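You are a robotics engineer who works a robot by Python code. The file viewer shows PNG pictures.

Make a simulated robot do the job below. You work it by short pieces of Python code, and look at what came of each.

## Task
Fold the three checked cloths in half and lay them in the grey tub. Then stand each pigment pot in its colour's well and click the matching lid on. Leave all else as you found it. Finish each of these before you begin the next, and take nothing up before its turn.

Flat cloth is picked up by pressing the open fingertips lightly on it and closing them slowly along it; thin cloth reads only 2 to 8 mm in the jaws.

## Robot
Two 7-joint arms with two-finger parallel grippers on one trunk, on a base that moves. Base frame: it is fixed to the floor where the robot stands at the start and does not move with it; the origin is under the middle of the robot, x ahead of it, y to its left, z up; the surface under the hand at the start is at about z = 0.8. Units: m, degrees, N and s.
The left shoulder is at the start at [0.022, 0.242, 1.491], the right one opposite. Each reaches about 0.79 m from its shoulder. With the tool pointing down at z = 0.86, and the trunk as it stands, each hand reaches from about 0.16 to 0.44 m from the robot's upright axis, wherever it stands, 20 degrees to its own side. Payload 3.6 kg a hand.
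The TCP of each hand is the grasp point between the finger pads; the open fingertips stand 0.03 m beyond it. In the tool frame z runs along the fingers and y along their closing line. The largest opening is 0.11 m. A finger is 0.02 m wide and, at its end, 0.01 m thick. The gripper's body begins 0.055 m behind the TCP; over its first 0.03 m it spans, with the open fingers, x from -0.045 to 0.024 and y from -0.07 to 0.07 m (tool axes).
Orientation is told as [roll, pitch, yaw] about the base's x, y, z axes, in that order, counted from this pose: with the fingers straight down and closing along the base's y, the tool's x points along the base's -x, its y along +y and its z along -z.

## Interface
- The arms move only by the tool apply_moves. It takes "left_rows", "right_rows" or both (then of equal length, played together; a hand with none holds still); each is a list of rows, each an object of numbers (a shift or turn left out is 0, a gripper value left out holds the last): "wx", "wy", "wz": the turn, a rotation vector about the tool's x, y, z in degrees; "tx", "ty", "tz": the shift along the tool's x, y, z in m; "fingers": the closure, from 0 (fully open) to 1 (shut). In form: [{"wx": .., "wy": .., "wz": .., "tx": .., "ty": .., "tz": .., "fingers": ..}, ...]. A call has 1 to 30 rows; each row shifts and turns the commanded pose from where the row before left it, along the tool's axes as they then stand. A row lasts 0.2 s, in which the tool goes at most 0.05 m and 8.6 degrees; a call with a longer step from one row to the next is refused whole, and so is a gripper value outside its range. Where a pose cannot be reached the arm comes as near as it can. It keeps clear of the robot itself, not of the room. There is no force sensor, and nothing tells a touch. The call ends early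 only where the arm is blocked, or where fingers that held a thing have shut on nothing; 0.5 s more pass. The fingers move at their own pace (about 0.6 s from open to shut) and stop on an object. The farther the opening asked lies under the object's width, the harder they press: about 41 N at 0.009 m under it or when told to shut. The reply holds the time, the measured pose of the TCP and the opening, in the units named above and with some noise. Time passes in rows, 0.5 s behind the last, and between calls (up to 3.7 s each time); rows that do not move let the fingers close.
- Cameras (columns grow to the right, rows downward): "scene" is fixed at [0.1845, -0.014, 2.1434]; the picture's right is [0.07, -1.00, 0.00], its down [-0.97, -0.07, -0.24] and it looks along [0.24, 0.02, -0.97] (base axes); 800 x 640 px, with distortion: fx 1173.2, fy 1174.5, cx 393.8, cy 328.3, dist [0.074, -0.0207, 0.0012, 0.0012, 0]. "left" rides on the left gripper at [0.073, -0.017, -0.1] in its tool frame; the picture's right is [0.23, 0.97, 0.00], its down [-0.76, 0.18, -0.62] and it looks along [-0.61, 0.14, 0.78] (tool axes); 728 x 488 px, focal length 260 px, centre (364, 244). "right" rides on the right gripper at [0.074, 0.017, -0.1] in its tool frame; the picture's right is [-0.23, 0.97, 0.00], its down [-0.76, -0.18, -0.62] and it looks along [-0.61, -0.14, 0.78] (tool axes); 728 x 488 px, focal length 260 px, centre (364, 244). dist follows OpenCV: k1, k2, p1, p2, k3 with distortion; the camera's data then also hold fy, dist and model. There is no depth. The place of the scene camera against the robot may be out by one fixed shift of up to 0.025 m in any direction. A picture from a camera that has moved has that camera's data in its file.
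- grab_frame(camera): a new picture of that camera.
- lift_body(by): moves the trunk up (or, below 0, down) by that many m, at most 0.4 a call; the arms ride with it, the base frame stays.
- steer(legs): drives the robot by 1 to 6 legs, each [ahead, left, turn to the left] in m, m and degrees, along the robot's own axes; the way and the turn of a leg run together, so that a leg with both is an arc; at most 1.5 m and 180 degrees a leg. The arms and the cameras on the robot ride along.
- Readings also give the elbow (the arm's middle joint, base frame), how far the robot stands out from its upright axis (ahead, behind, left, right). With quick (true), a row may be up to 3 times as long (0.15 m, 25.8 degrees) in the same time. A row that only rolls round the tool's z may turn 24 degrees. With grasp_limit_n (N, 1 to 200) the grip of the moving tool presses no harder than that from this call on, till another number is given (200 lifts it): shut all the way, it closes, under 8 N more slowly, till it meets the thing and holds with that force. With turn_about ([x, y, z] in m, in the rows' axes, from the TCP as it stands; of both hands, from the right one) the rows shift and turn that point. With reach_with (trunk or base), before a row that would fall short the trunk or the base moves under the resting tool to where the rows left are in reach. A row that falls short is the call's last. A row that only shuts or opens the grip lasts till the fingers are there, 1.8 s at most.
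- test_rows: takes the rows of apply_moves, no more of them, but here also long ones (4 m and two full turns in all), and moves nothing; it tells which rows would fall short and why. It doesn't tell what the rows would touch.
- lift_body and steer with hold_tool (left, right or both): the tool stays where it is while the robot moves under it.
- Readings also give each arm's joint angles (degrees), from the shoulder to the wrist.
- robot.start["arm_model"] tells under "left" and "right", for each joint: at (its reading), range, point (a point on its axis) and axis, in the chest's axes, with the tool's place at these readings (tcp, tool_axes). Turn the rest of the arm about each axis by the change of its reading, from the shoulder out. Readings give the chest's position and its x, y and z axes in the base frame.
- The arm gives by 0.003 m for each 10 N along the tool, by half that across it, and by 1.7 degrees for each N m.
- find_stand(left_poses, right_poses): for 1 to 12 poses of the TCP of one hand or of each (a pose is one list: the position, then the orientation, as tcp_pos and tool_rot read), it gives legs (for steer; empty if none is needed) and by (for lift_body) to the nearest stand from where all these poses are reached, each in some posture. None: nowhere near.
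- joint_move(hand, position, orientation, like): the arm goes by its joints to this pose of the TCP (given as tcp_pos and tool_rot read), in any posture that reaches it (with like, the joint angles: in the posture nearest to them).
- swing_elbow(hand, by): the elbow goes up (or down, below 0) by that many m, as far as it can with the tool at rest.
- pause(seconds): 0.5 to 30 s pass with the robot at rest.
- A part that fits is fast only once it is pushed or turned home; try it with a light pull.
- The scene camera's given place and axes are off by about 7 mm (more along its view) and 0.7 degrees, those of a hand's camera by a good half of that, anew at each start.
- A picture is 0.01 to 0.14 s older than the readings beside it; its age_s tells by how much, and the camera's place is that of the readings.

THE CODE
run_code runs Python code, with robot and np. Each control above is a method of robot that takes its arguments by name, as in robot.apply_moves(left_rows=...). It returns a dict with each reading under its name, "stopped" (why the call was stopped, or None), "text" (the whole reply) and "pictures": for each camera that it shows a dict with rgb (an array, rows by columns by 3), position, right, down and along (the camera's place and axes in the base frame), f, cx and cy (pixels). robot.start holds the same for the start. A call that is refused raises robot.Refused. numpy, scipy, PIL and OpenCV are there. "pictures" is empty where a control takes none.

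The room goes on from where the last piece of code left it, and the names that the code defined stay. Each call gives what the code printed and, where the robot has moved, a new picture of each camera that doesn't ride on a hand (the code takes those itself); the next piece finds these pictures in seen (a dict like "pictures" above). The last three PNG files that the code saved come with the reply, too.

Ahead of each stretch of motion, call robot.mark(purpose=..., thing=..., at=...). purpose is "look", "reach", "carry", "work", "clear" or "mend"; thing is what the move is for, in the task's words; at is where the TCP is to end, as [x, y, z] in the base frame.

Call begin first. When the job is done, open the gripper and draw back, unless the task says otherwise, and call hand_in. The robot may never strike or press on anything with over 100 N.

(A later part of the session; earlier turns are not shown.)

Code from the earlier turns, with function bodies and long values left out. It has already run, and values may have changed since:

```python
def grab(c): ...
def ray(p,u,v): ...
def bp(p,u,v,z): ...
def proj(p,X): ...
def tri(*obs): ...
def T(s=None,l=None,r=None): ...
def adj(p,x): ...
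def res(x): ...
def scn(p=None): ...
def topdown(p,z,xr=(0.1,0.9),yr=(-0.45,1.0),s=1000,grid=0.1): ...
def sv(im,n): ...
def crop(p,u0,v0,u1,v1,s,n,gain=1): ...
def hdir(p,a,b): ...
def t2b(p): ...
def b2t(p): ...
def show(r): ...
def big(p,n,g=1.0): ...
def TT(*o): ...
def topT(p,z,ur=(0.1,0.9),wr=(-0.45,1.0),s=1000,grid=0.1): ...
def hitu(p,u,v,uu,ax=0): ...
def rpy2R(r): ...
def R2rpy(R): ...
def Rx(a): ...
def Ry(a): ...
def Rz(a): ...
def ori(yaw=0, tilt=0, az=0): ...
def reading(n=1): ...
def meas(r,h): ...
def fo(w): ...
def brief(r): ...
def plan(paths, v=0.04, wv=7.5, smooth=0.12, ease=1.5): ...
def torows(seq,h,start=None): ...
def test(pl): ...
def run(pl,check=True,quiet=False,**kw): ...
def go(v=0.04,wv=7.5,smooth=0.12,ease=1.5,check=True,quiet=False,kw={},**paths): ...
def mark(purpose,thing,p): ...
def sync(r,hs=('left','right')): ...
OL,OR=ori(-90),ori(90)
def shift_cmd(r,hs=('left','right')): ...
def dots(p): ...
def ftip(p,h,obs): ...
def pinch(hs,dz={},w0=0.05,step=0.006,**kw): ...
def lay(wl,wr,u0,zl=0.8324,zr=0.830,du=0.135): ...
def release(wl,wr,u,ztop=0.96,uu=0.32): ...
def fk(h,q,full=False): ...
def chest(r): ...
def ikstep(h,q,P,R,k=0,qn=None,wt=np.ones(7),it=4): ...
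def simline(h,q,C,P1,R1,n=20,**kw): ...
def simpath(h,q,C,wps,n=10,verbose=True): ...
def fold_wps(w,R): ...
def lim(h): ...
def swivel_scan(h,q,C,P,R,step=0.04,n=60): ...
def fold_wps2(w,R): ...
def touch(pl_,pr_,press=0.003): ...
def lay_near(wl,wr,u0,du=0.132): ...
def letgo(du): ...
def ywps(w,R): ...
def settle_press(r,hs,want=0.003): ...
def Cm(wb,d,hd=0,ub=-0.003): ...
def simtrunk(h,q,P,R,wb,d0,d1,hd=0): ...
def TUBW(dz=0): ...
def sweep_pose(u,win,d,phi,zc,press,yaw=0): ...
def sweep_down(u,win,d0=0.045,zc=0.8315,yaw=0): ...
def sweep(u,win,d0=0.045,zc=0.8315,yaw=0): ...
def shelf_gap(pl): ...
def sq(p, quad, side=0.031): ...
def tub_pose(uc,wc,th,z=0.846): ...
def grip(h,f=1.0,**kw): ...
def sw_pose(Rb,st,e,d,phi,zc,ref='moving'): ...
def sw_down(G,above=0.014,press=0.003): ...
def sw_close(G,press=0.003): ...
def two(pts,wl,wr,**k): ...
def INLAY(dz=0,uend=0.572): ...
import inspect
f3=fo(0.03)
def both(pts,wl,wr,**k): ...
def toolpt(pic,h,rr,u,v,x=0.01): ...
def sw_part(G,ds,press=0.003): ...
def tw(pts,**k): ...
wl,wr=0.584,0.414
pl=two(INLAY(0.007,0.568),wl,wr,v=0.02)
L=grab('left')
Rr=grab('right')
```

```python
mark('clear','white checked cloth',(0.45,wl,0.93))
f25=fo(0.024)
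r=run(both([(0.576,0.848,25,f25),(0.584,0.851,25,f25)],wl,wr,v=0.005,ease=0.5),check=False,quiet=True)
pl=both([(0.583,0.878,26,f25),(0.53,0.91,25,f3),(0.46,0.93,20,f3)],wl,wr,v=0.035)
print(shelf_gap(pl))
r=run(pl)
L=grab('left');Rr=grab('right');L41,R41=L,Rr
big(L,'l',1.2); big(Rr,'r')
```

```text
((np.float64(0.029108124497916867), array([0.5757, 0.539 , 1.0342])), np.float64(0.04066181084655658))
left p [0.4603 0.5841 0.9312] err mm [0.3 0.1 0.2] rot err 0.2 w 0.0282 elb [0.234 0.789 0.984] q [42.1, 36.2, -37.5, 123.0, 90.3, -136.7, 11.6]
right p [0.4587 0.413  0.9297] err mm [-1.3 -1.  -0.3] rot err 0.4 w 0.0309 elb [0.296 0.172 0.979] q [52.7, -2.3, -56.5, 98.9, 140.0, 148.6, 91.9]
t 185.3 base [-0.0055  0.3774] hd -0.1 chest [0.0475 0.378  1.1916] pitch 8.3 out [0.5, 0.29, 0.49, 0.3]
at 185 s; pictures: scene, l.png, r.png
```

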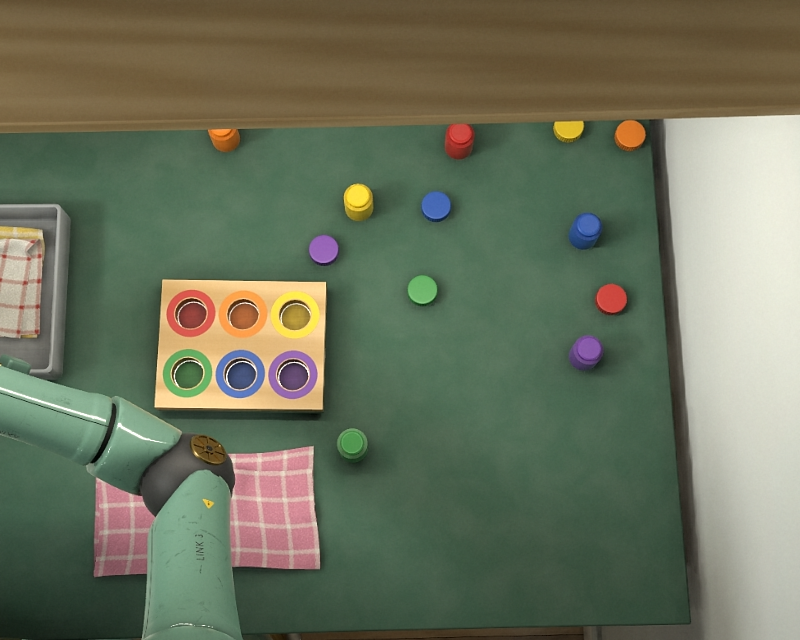

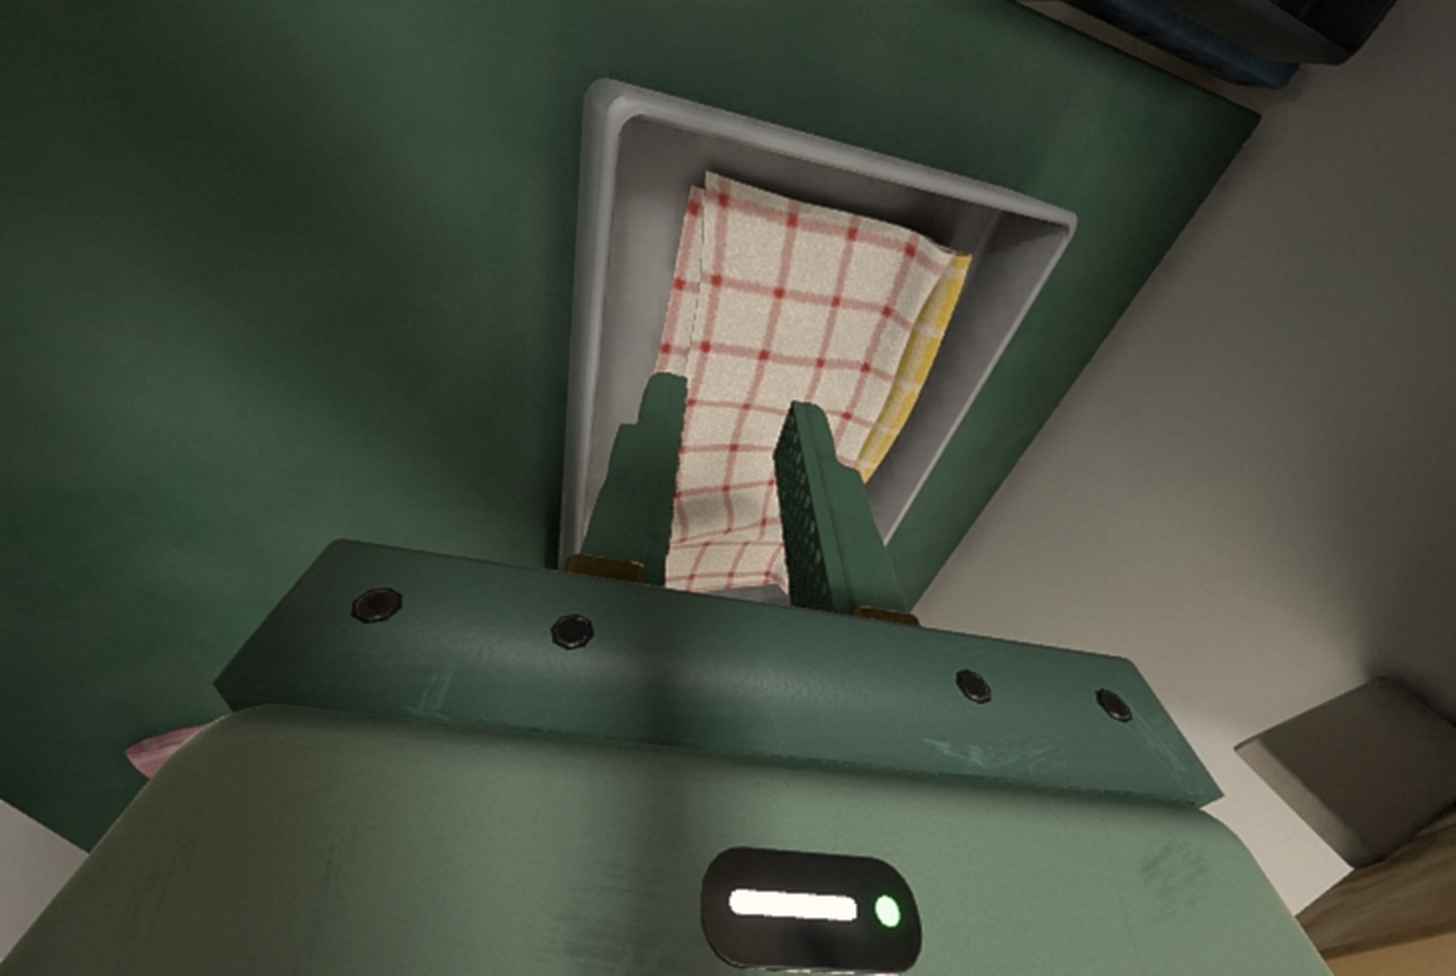

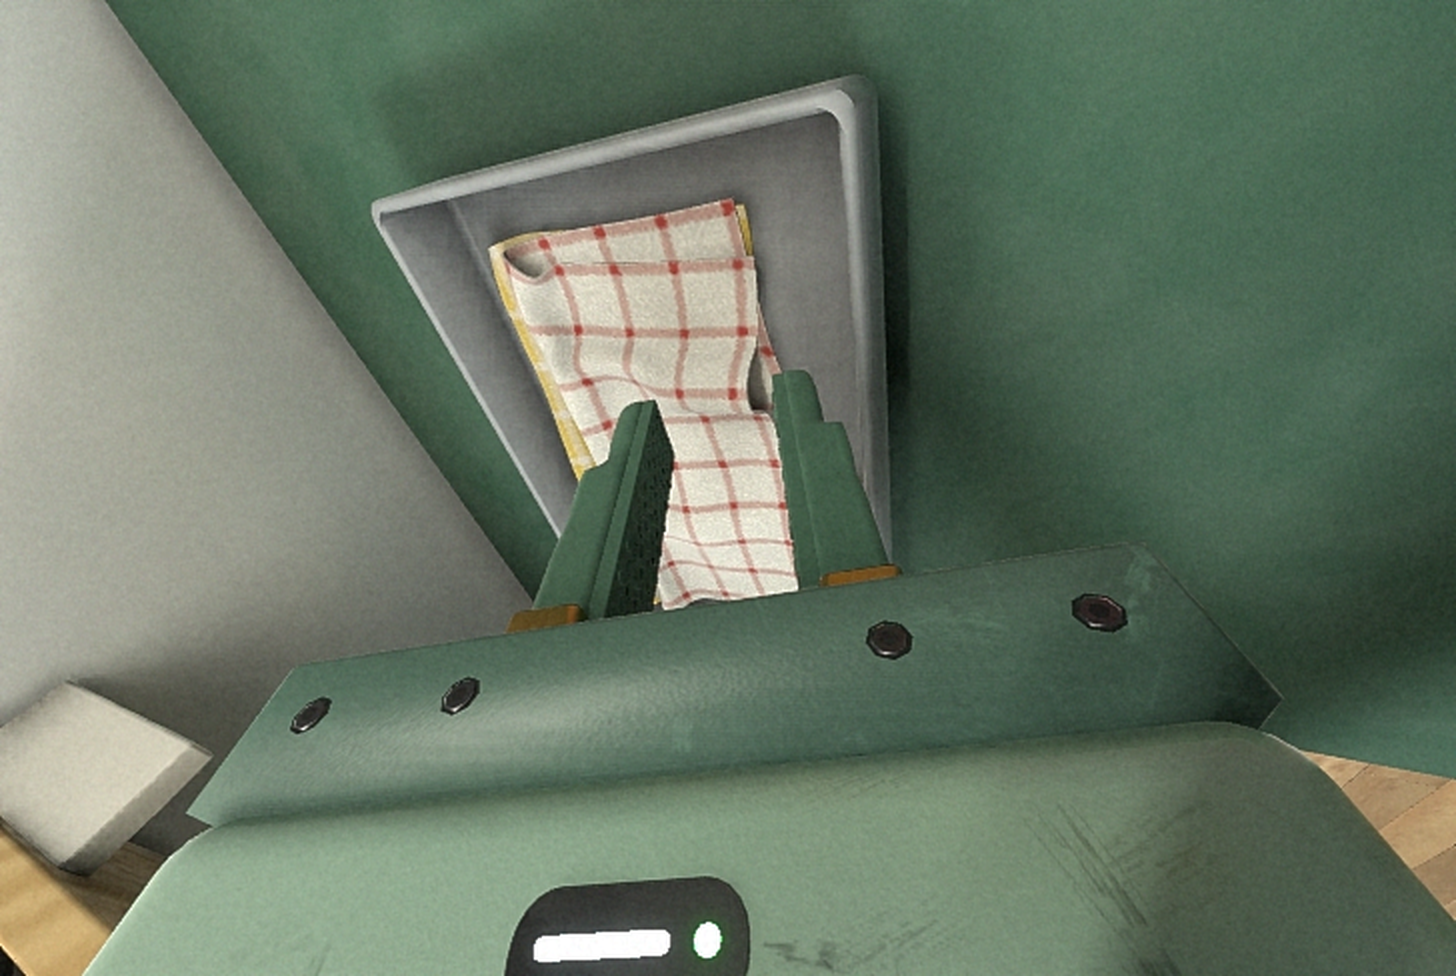

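```python
S=grab('scene')
a=topT(L41,0.815,(0.42,0.66),(0.34,0.66),2200,0.02); b=topT(R41,0.815,(0.42,0.66),(0.34,0.66),2200,0.02)
sv(np.vstack([a,b]),'t')
crop(R41,230,80,430,310,5,'r',1.0); crop(L41,300,200,440,310,7,'l',1.1)
```

```text
at 185 s; pictures: t.png, r.png, l.png
```

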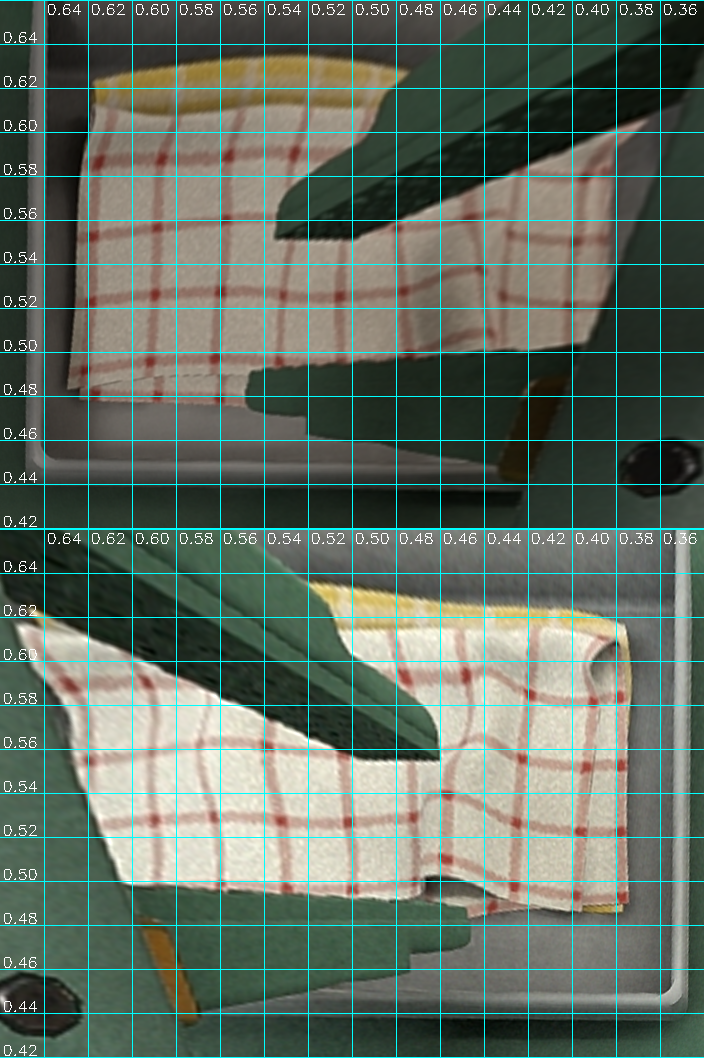

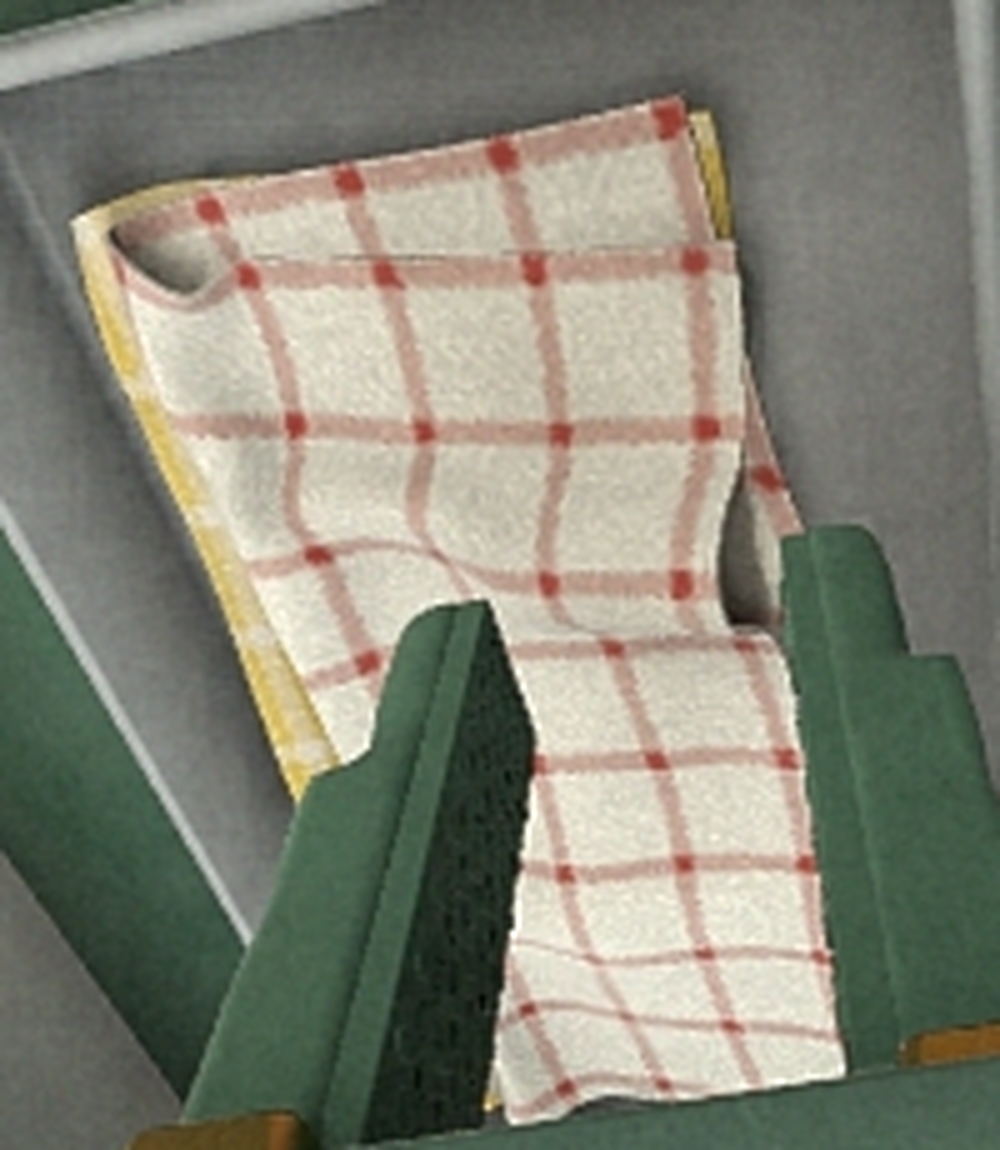

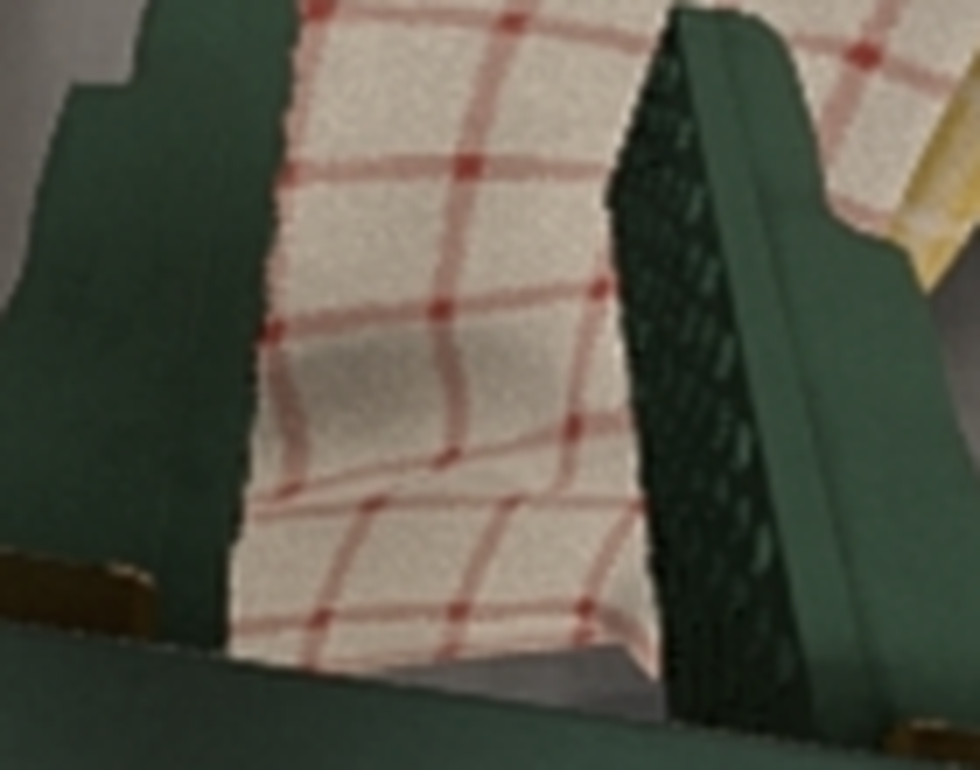

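```python
mark('mend','white checked cloth',(0.52,0.394,0.837))
r=go(right=[((0.50,0.415,0.885),ori(90,6),f3),((0.52,0.415,0.852),OR,f3),((0.52,0.415,0.8372),OR,f3)],v=0.028,smooth=0.08)
Rr=grab('right'); crop(Rr,200,50,728,330,2,'r',1.1)
```

```text
left p [0.4603 0.5839 0.9311] err mm [ 0.3 -0.1  0.1] rot err 0.3 w 0.0282 elb [0.234 0.789 0.984] q [42.1, 36.1, -37.5, 122.9, 90.2, -136.6, 11.5]
right p [0.5189 0.4149 0.8378] err mm [-1.1 -0.1  0.6] rot err 0.1 w 0.0279 elb [0.294 0.235 0.998] q [53.6, -15.3, -37.4, 57.0, 152.1, 126.8, 85.3]
t 187.2 base [-0.0055  0.3774] hd -0.1 chest [0.0473 0.3781 1.1921] pitch 8.2 out [0.58, 0.29, 0.49, 0.31]
at 187 s; pictures: scene, r.png
```

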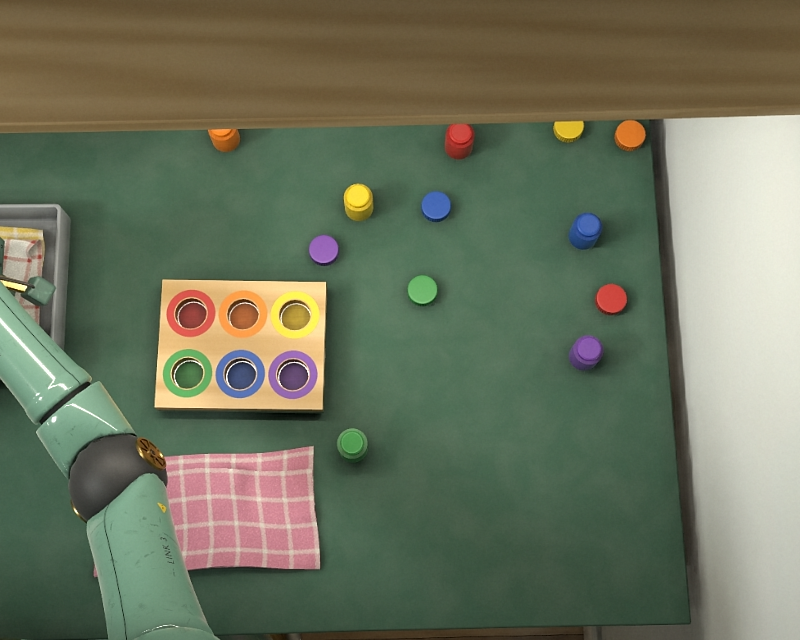

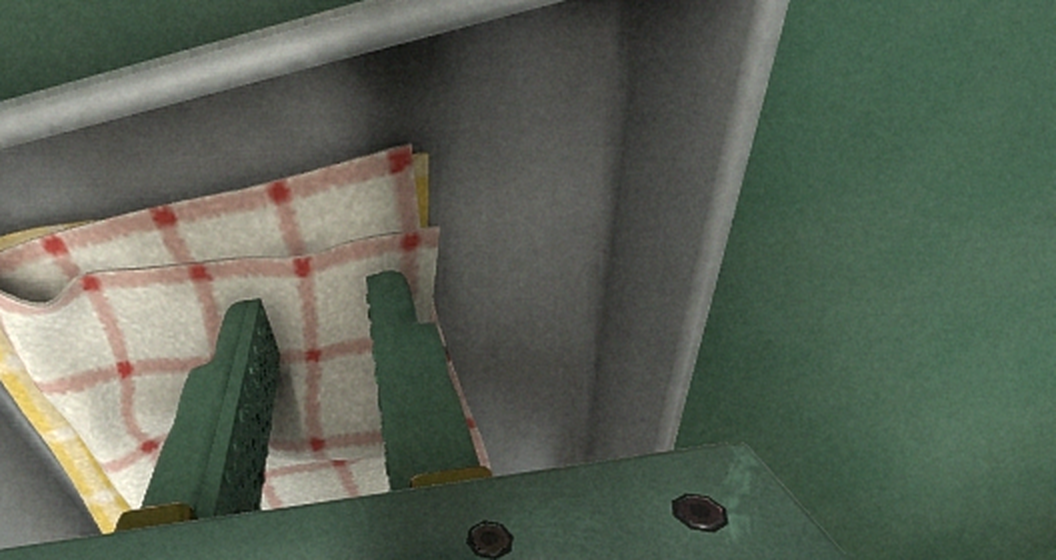

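```python
r=go(right=[((0.52,0.396,0.8368),OR,f3)],v=0.005,ease=0.5,check=False)
Rr=grab('right'); crop(Rr,100,50,628,330,2,'r',1.1)
L=grab('left'); crop(L,250,60,560,330,3,'l',1.1)
```

```text
left p [0.4595 0.5833 0.9313] err mm [-0.5 -0.7  0.3] rot err 0.3 w 0.0282 elb [0.234 0.789 0.984] q [42.3, 36.2, -37.7, 123.1, 90.5, -136.8, 11.9]
right p [0.5194 0.3955 0.8374] err mm [-0.6 -0.5  0.6] rot err 0.2 w 0.0279 elb [0.289 0.225 0.987] q [51.5, -13.4, -35.1, 61.3, 148.2, 130.4, 80.9]
t 189.2 base [-0.0055  0.3774] hd -0.1 chest [0.0475 0.3781 1.1917] pitch 8.3 out [0.58, 0.29, 0.49, 0.31]
at 189 s; pictures: scene, r.png, l.png
```

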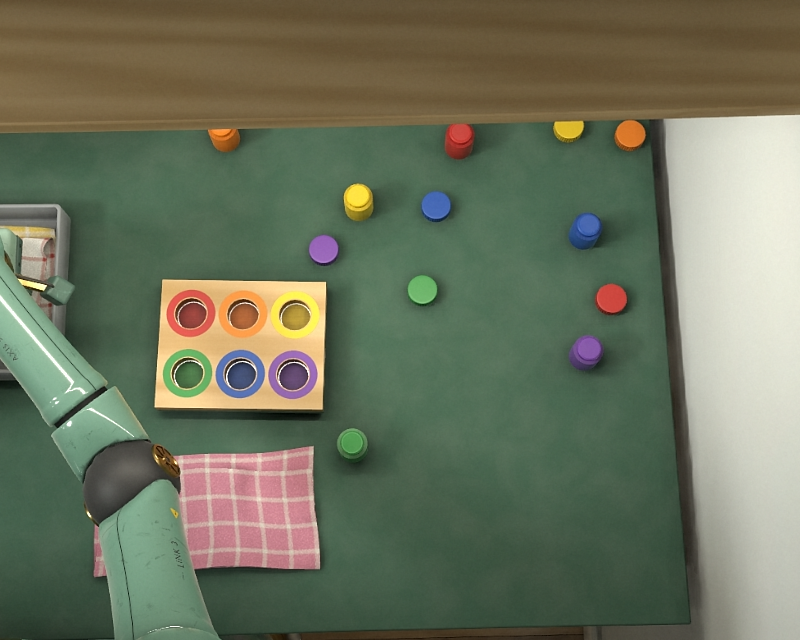

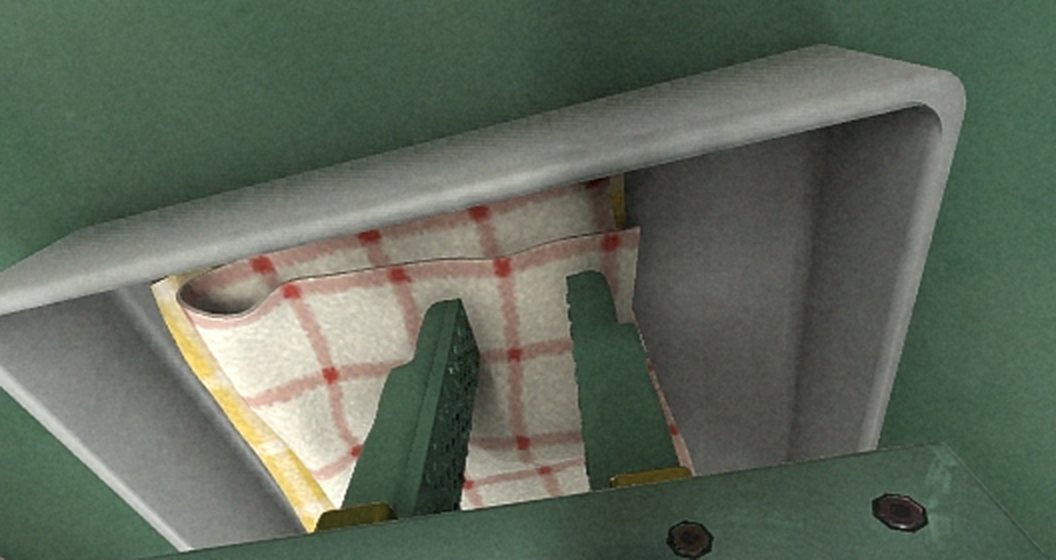

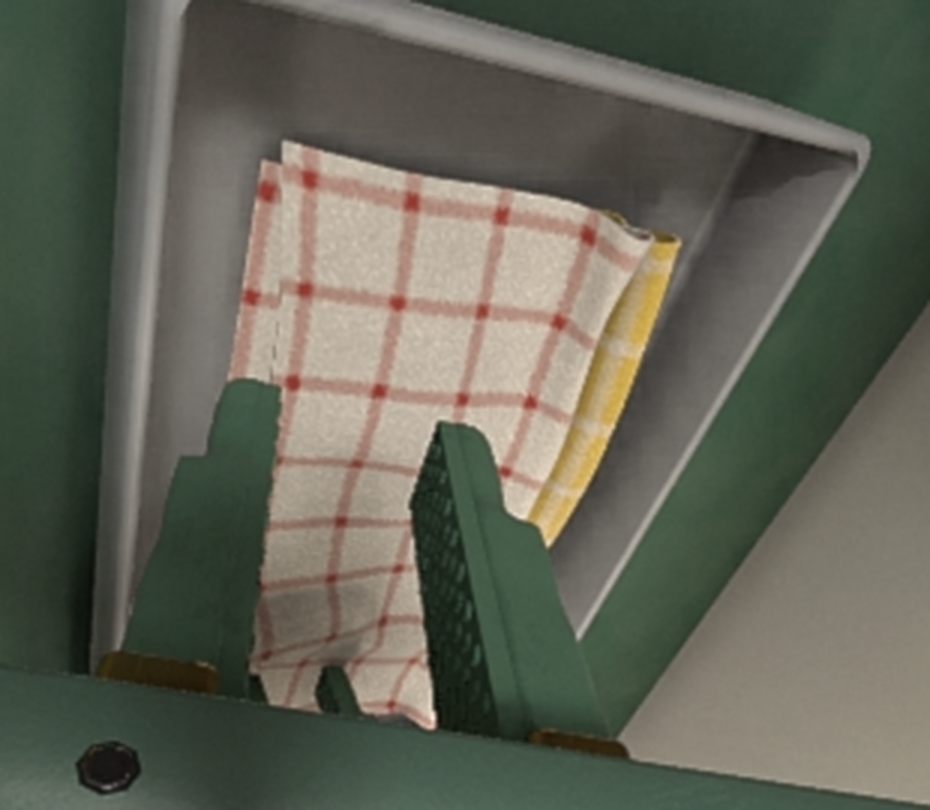

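```python
mark('mend','white checked cloth',(0.527,0.598,0.838))
pl=plan({'left':[((0.505,0.58,0.89),ori(-90,6),f3),((0.527,0.58,0.856),OL,f3),((0.527,0.58,0.8365),OL,f3)]},v=0.028,smooth=0.08)
print(shelf_gap(pl))
r=run(pl)
L=grab('left'); crop(L,100,20,628,330,2,'l',1.3)
```

```text
((np.float64(0.010796733058025837), array([0.5266, 0.58  , 1.0354])), np.float64(0.0536772763839598))
left p [0.5276 0.5791 0.8398] err mm [ 0.6 -0.9  3.3] rot err 0.4 w 0.0275 elb [0.278 0.719 0.98 ] q [48.9, 22.1, -38.5, 83.3, 88.1, -131.1, -9.1]
right p [0.519  0.3958 0.8376] err mm [-1.  -0.2  0.8] rot err 0.2 w 0.0279 elb [0.289 0.224 0.988] q [51.5, -13.6, -35.0, 61.0, 148.1, 130.2, 81.0]
t 191.1 base [-0.0055  0.3774] hd -0.1 chest [0.0468 0.3778 1.1919] pitch 8.2 out [0.59, 0.29, 0.42, 0.31]
at 191 s; pictures: scene, l.png
```

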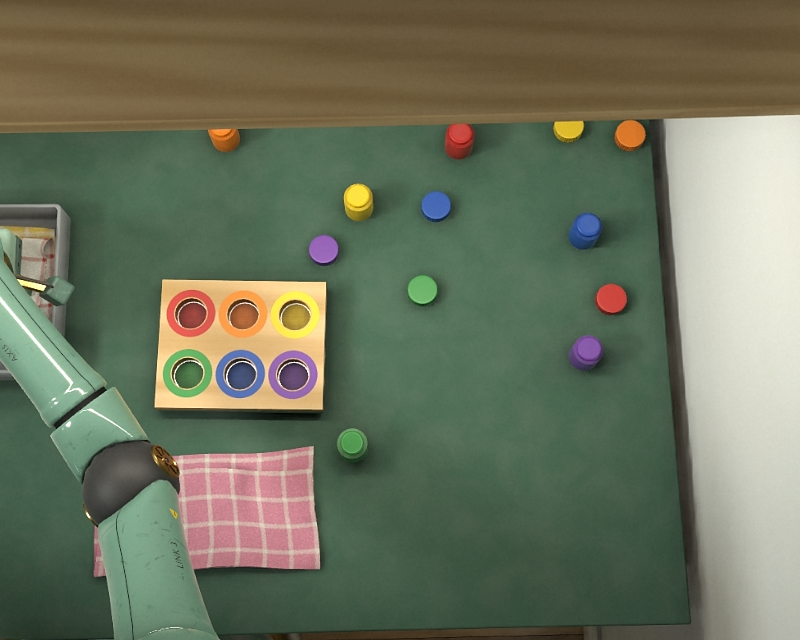

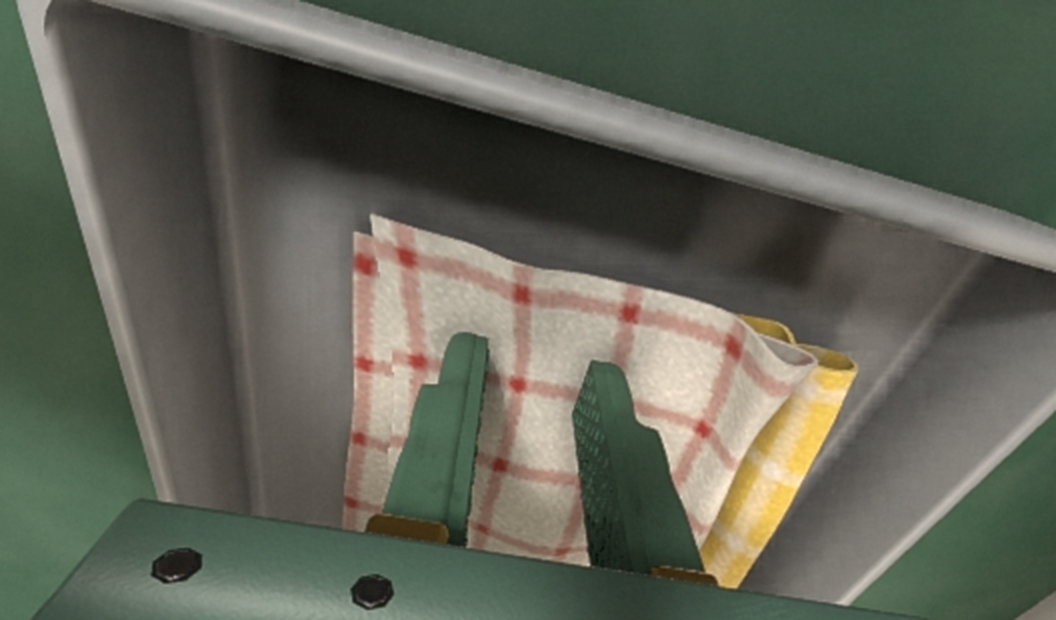

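```python
r=go(left=[((0.527,0.598,0.8365),OL,f3)],right=[((0.52,0.396,0.8372),OR,f3)],v=0.005,ease=0.5,check=False)
Rr=grab('right'); crop(Rr,100,50,628,330,2,'r',1.1)
L=grab('left'); crop(L,100,20,628,330,2,'l',1.3)
```

```text
left p [0.5274 0.5965 0.8399] err mm [ 0.4 -1.5  3.4] rot err 0.4 w 0.0299 elb [0.273 0.727 0.979] q [47.9, 23.5, -36.2, 83.7, 88.3, -131.6, -10.9]
right p [0.5191 0.3951 0.8378] err mm [-0.9 -0.9  0.6] rot err 0.3 w 0.0279 elb [0.289 0.224 0.987] q [51.4, -13.4, -35.0, 61.3, 148.1, 130.4, 80.8]
t 193.0 base [-0.0055  0.3774] hd -0.1 chest [0.0468 0.3776 1.1918] pitch 8.2 out [0.59, 0.29, 0.43, 0.31]
at 193 s; pictures: scene, r.png, l.png
```

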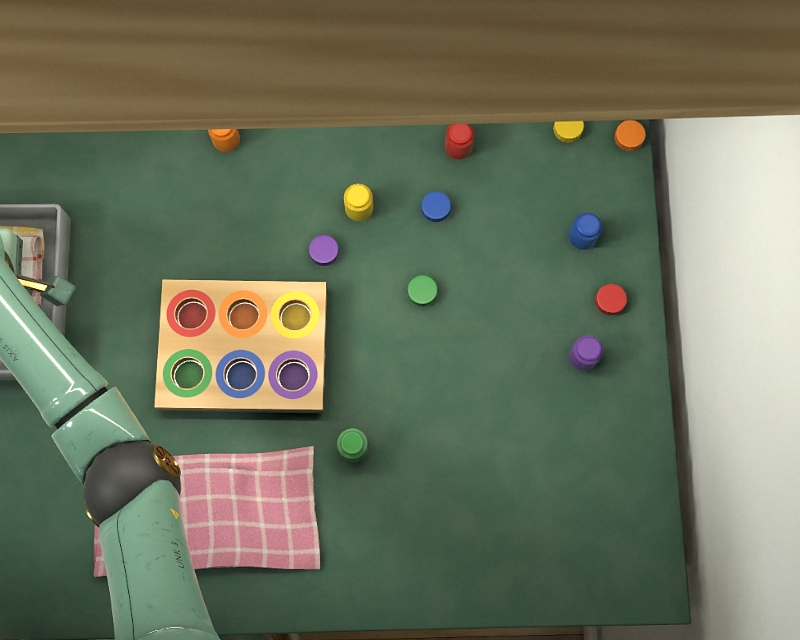

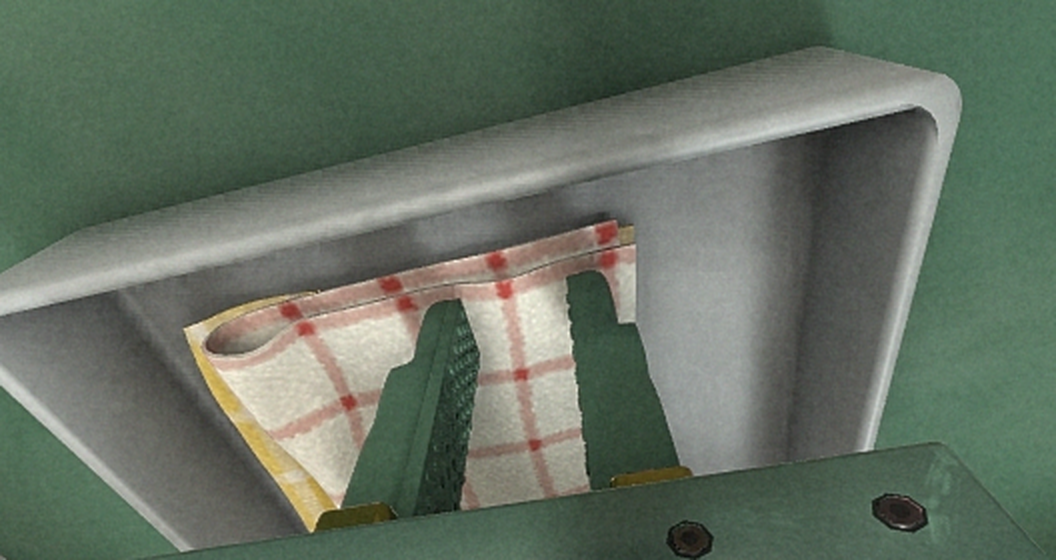

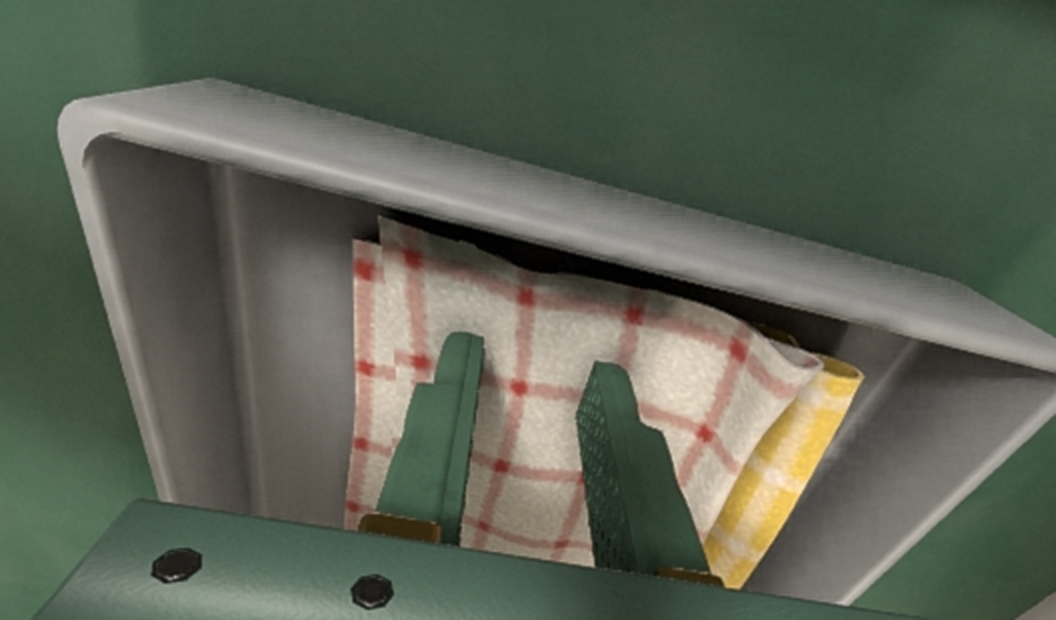

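```python
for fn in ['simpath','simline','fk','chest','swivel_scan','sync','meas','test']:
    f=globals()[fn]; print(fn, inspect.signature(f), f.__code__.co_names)
print(chest(r))
print([k for k in r.keys()])
S=grab('scene')
sv(topT(scn(S),0.804,(0.16,0.42),(0.0,0.36),2500,0.02),'t')
```

```text
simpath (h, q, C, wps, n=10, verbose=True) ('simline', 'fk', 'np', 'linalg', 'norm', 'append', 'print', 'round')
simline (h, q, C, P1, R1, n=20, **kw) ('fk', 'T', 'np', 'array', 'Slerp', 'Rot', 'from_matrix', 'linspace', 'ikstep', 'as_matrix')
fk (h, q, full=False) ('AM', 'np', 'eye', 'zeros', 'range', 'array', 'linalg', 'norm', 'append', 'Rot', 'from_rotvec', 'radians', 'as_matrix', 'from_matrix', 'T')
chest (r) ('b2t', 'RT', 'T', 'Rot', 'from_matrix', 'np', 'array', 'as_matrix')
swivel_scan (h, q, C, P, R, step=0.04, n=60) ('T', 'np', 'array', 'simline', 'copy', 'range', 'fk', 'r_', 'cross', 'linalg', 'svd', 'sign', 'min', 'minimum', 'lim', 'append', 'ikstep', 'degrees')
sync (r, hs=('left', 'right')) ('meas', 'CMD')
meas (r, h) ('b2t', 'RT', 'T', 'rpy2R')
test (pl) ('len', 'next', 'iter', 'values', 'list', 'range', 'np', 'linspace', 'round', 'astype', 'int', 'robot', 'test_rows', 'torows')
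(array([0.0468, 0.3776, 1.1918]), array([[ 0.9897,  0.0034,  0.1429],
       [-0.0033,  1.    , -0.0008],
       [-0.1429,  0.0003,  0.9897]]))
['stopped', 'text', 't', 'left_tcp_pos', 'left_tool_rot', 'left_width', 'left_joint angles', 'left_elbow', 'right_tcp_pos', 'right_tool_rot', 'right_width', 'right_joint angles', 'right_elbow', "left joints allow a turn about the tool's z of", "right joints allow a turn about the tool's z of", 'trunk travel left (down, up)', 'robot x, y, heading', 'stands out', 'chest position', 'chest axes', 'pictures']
at 193 s; pictures: t.png
```

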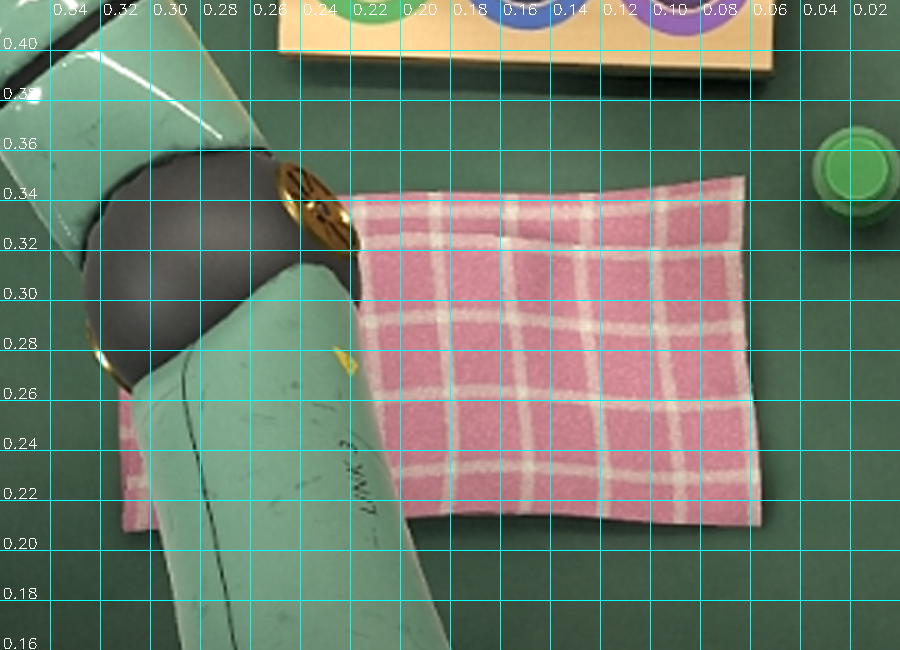

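```python
C0=chest(r)
ql,qr=np.array(r['left_joint angles']),np.array(r['right_joint angles'])
print(np.round(meas(r,'left')[0],3))
for bu,bw in [(-0.005,0.18),(-0.06,0.16),(-0.10,0.15)]:
    d=np.array([bu+0.0055,bw-0.3774,0])
    C=(C0[0]+d,C0[1])
    print('--- base',bu,bw)
    for h,q,w,yaw in (('left',ql,0.27,-90),('right',qr,0.10,90)):
        P0=meas(r,h)[0]+d
        wps=[(P0+[-0.05,0,0.08],ori(yaw,10)),((0.25,w,0.89),ori(yaw,5)),((0.21,w,0.833),ori(yaw,-4)),((0.27,w,0.833),ori(yaw,0)),((0.30,w,0.98),ori(yaw,15))]
        print(h); simpath(h,q,C,wps)
```

```text
[0.527 0.596 0.84 ]
--- base -0.005 0.18
left
   left [0.478 0.399 0.92 ] q [  47.   35.  -38.  111.  101. -140.   10.] elb [0.253 0.586 0.997] err 0.000
   left [0.25 0.27 0.89] q [  54.   28.  -80.  142.  109. -148.   72.] elb [0.278 0.542 0.99 ] err 0.000
   left [0.21  0.27  0.833] q [  37.   29.  -77.  137.   98. -144.   60.] elb [0.213 0.548 0.942] err 0.000
   left [0.27  0.27  0.833] q [  38.   28.  -70.  131.   96. -142.   49.] elb [0.222 0.545 0.946] err 0.000
   left [0.3  0.27 0.98] q [  77.   26.  -79.  145.  124. -147.   79.] elb [0.342 0.534 1.088] err 0.000
right
   right [0.47  0.198 0.918] q [ 53.  -3. -50.  92. 142. 153.  82.] elb [ 0.297 -0.024  0.981] err 0.000
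   right [0.25 0.1  0.89] q [ 45.  23. -73. 141. 137. 177.  98.] elb [ 0.249 -0.161  0.955] err 0.000
   right [0.21  0.1   0.833] q [ 26.  23. -67. 136. 135. 168.  95.] elb [ 0.166 -0.16   0.909] err 0.000
   right [0.27  0.1   0.833] q [ 28.  21. -59. 130. 138. 163.  90.] elb [ 0.179 -0.151  0.911] err 0.000
   right [0.3  0.1  0.98] q [ 69.  22. -73. 143. 144. 187. 100.] elb [ 0.331 -0.154  1.05 ] err 0.000
--- base -0.06 0.16
left
   left [0.423 0.379 0.92 ] q [  47.   35.  -38.  111.  101. -140.   10.] elb [0.198 0.566 0.997] err 0.000
   left [0.25 0.27 0.89] q [  50.   32.  -68.  136.  108. -145.   56.] elb [0.207 0.544 0.988] err 0.000
   left [0.21  0.27  0.833] q [  37.   32.  -66.  132.  100. -141.   47.] elb [0.158 0.542 0.95 ] err 0.000
   left [0.27  0.27  0.833] q [  38.   29.  -60.  124.   97. -140.   37.] elb [0.168 0.531 0.95 ] err 0.000
   left [0.3  0.27 0.98] q [  70.   32.  -69.  137.  121. -147.   62.] elb [0.265 0.543 1.068] err 0.000
right
   right [0.415 0.178 0.918] q [ 53.  -3. -50.  92. 142. 153.  82.] elb [ 0.242 -0.044  0.981] err 0.000
   right [0.25 0.1  0.89] q [ 45.  19. -65. 130. 140. 173.  92.] elb [ 0.201 -0.158  0.953] err 0.000
   right [0.21  0.1   0.833] q [ 30.  18. -61. 126. 140. 166.  90.] elb [ 0.137 -0.153  0.912] err 0.000
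   right [0.27  0.1   0.833] q [ 32.  15. -55. 119. 141. 160.  86.] elb [ 0.15  -0.14   0.914] err 0.000
   right [0.3  0.1  0.98] q [ 66.  19. -66. 131. 145. 181.  92.] elb [ 0.273 -0.159  1.035] err 0.000
--- base -0.1 0.15
left
   left [0.383 0.369 0.92 ] q [  47.   35.  -38.  111.  101. -140.   10.] elb [0.158 0.556 0.997] err 0.000
   left [0.25 0.27 0.89] q [  49.   32.  -62.  130.  107. -144.   46.] elb [0.164 0.536 0.987] err 0.000
   left [0.21  0.27  0.833] q [  38.   32.  -61.  126.  102. -140.   39.] elb [0.123 0.533 0.954] err 0.000
   left [0.27  0.27  0.833] q [  39.   28.  -55.  117.   97. -139.   29.] elb [0.135 0.516 0.952] err 0.000
   left [0.3  0.27 0.98] q [  67.   32.  -62.  131.  118. -147.   52.] elb [0.217 0.537 1.056] err 0.000
right
   right [0.375 0.168 0.918] q [ 53.  -3. -50.  92. 142. 153.  82.] elb [ 0.202 -0.054  0.981] err 0.000
   right [0.25 0.1  0.89] q [ 45.  16. -60. 122. 142. 169.  88.] elb [ 0.167 -0.152  0.953] err 0.000
   right [0.21  0.1   0.833] q [ 33.  14. -58. 118. 142. 164.  87.] elb [ 0.114 -0.146  0.916] err 0.000
   right [0.27  0.1   0.833] q [ 35.  11. -52. 110. 143. 157.  83.] elb [ 0.126 -0.129  0.92 ] err 0.000
   right [0.3  0.1  0.98] q [ 64.  16. -62. 123. 145. 176.  87.] elb [ 0.231 -0.154  1.027] err 0.000
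at 193 s; pictures: none, as the robot has not moved
```

```python
f44=fo(0.044)
mark('reach','pink checked cloth',(0.24,0.27,0.91))
pl=plan({'left':[((0.518,0.595,0.88),ori(-90,8),f3),((0.47,0.575,0.91),ori(-90,13),f44),((0.39,0.547,0.91),ori(-90,14),f44)],
         'right':[((0.515,0.396,0.88),ori(90,8),f3),((0.47,0.39,0.91),ori(90,13),f44),((0.39,0.377,0.91),ori(90,14),f44)]},v=0.035)
print(shelf_gap(pl))
r=run(pl,quiet=True)
L42=grab('left');R42=grab('right')
r=robot.steer(legs=[[-0.145,-0.277,0]]); sync(r); brief(r); print(r['stopped'])
L=grab('left');Rr=grab('right');L43,R43=L,Rr
a=topT(L43,0.805,(0.16,0.40),(0.16,0.36),2500,0.02); b=topT(R43,0.805,(0.16,0.40),(0.0,0.20),2500,0.02)
sv(np.hstack([a,b]),'t')
big(L42,'l',1.2); big(R43,'r')
```

```text
((np.float64(0.019309509776267067), array([0.5174, 0.597 , 1.0373])), np.float64(0.06320308162126188))
left p [0.2439 0.269  0.9104] err mm [0. 0. 0.] rot err 0.0 w 0.0442 elb [0.088 0.514 0.987] q [43.3, 37.4, -49.5, 131.4, 98.7, -142.4, 31.4]
right p [0.2425 0.0989 0.9103] err mm [0. 0. 0.] rot err 0.0 w 0.0442 elb [ 0.134 -0.151  0.962] q [49.0, 6.4, -61.2, 113.6, 135.4, 164.5, 88.3]
t 197.3 base [-0.1569  0.1007] hd -0.2 chest [-0.0989  0.1009  1.1921] pitch 8.2 out [0.44, 0.33, 0.49, 0.32]
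None
at 197 s; pictures: scene, t.png, l.png, r.png
```

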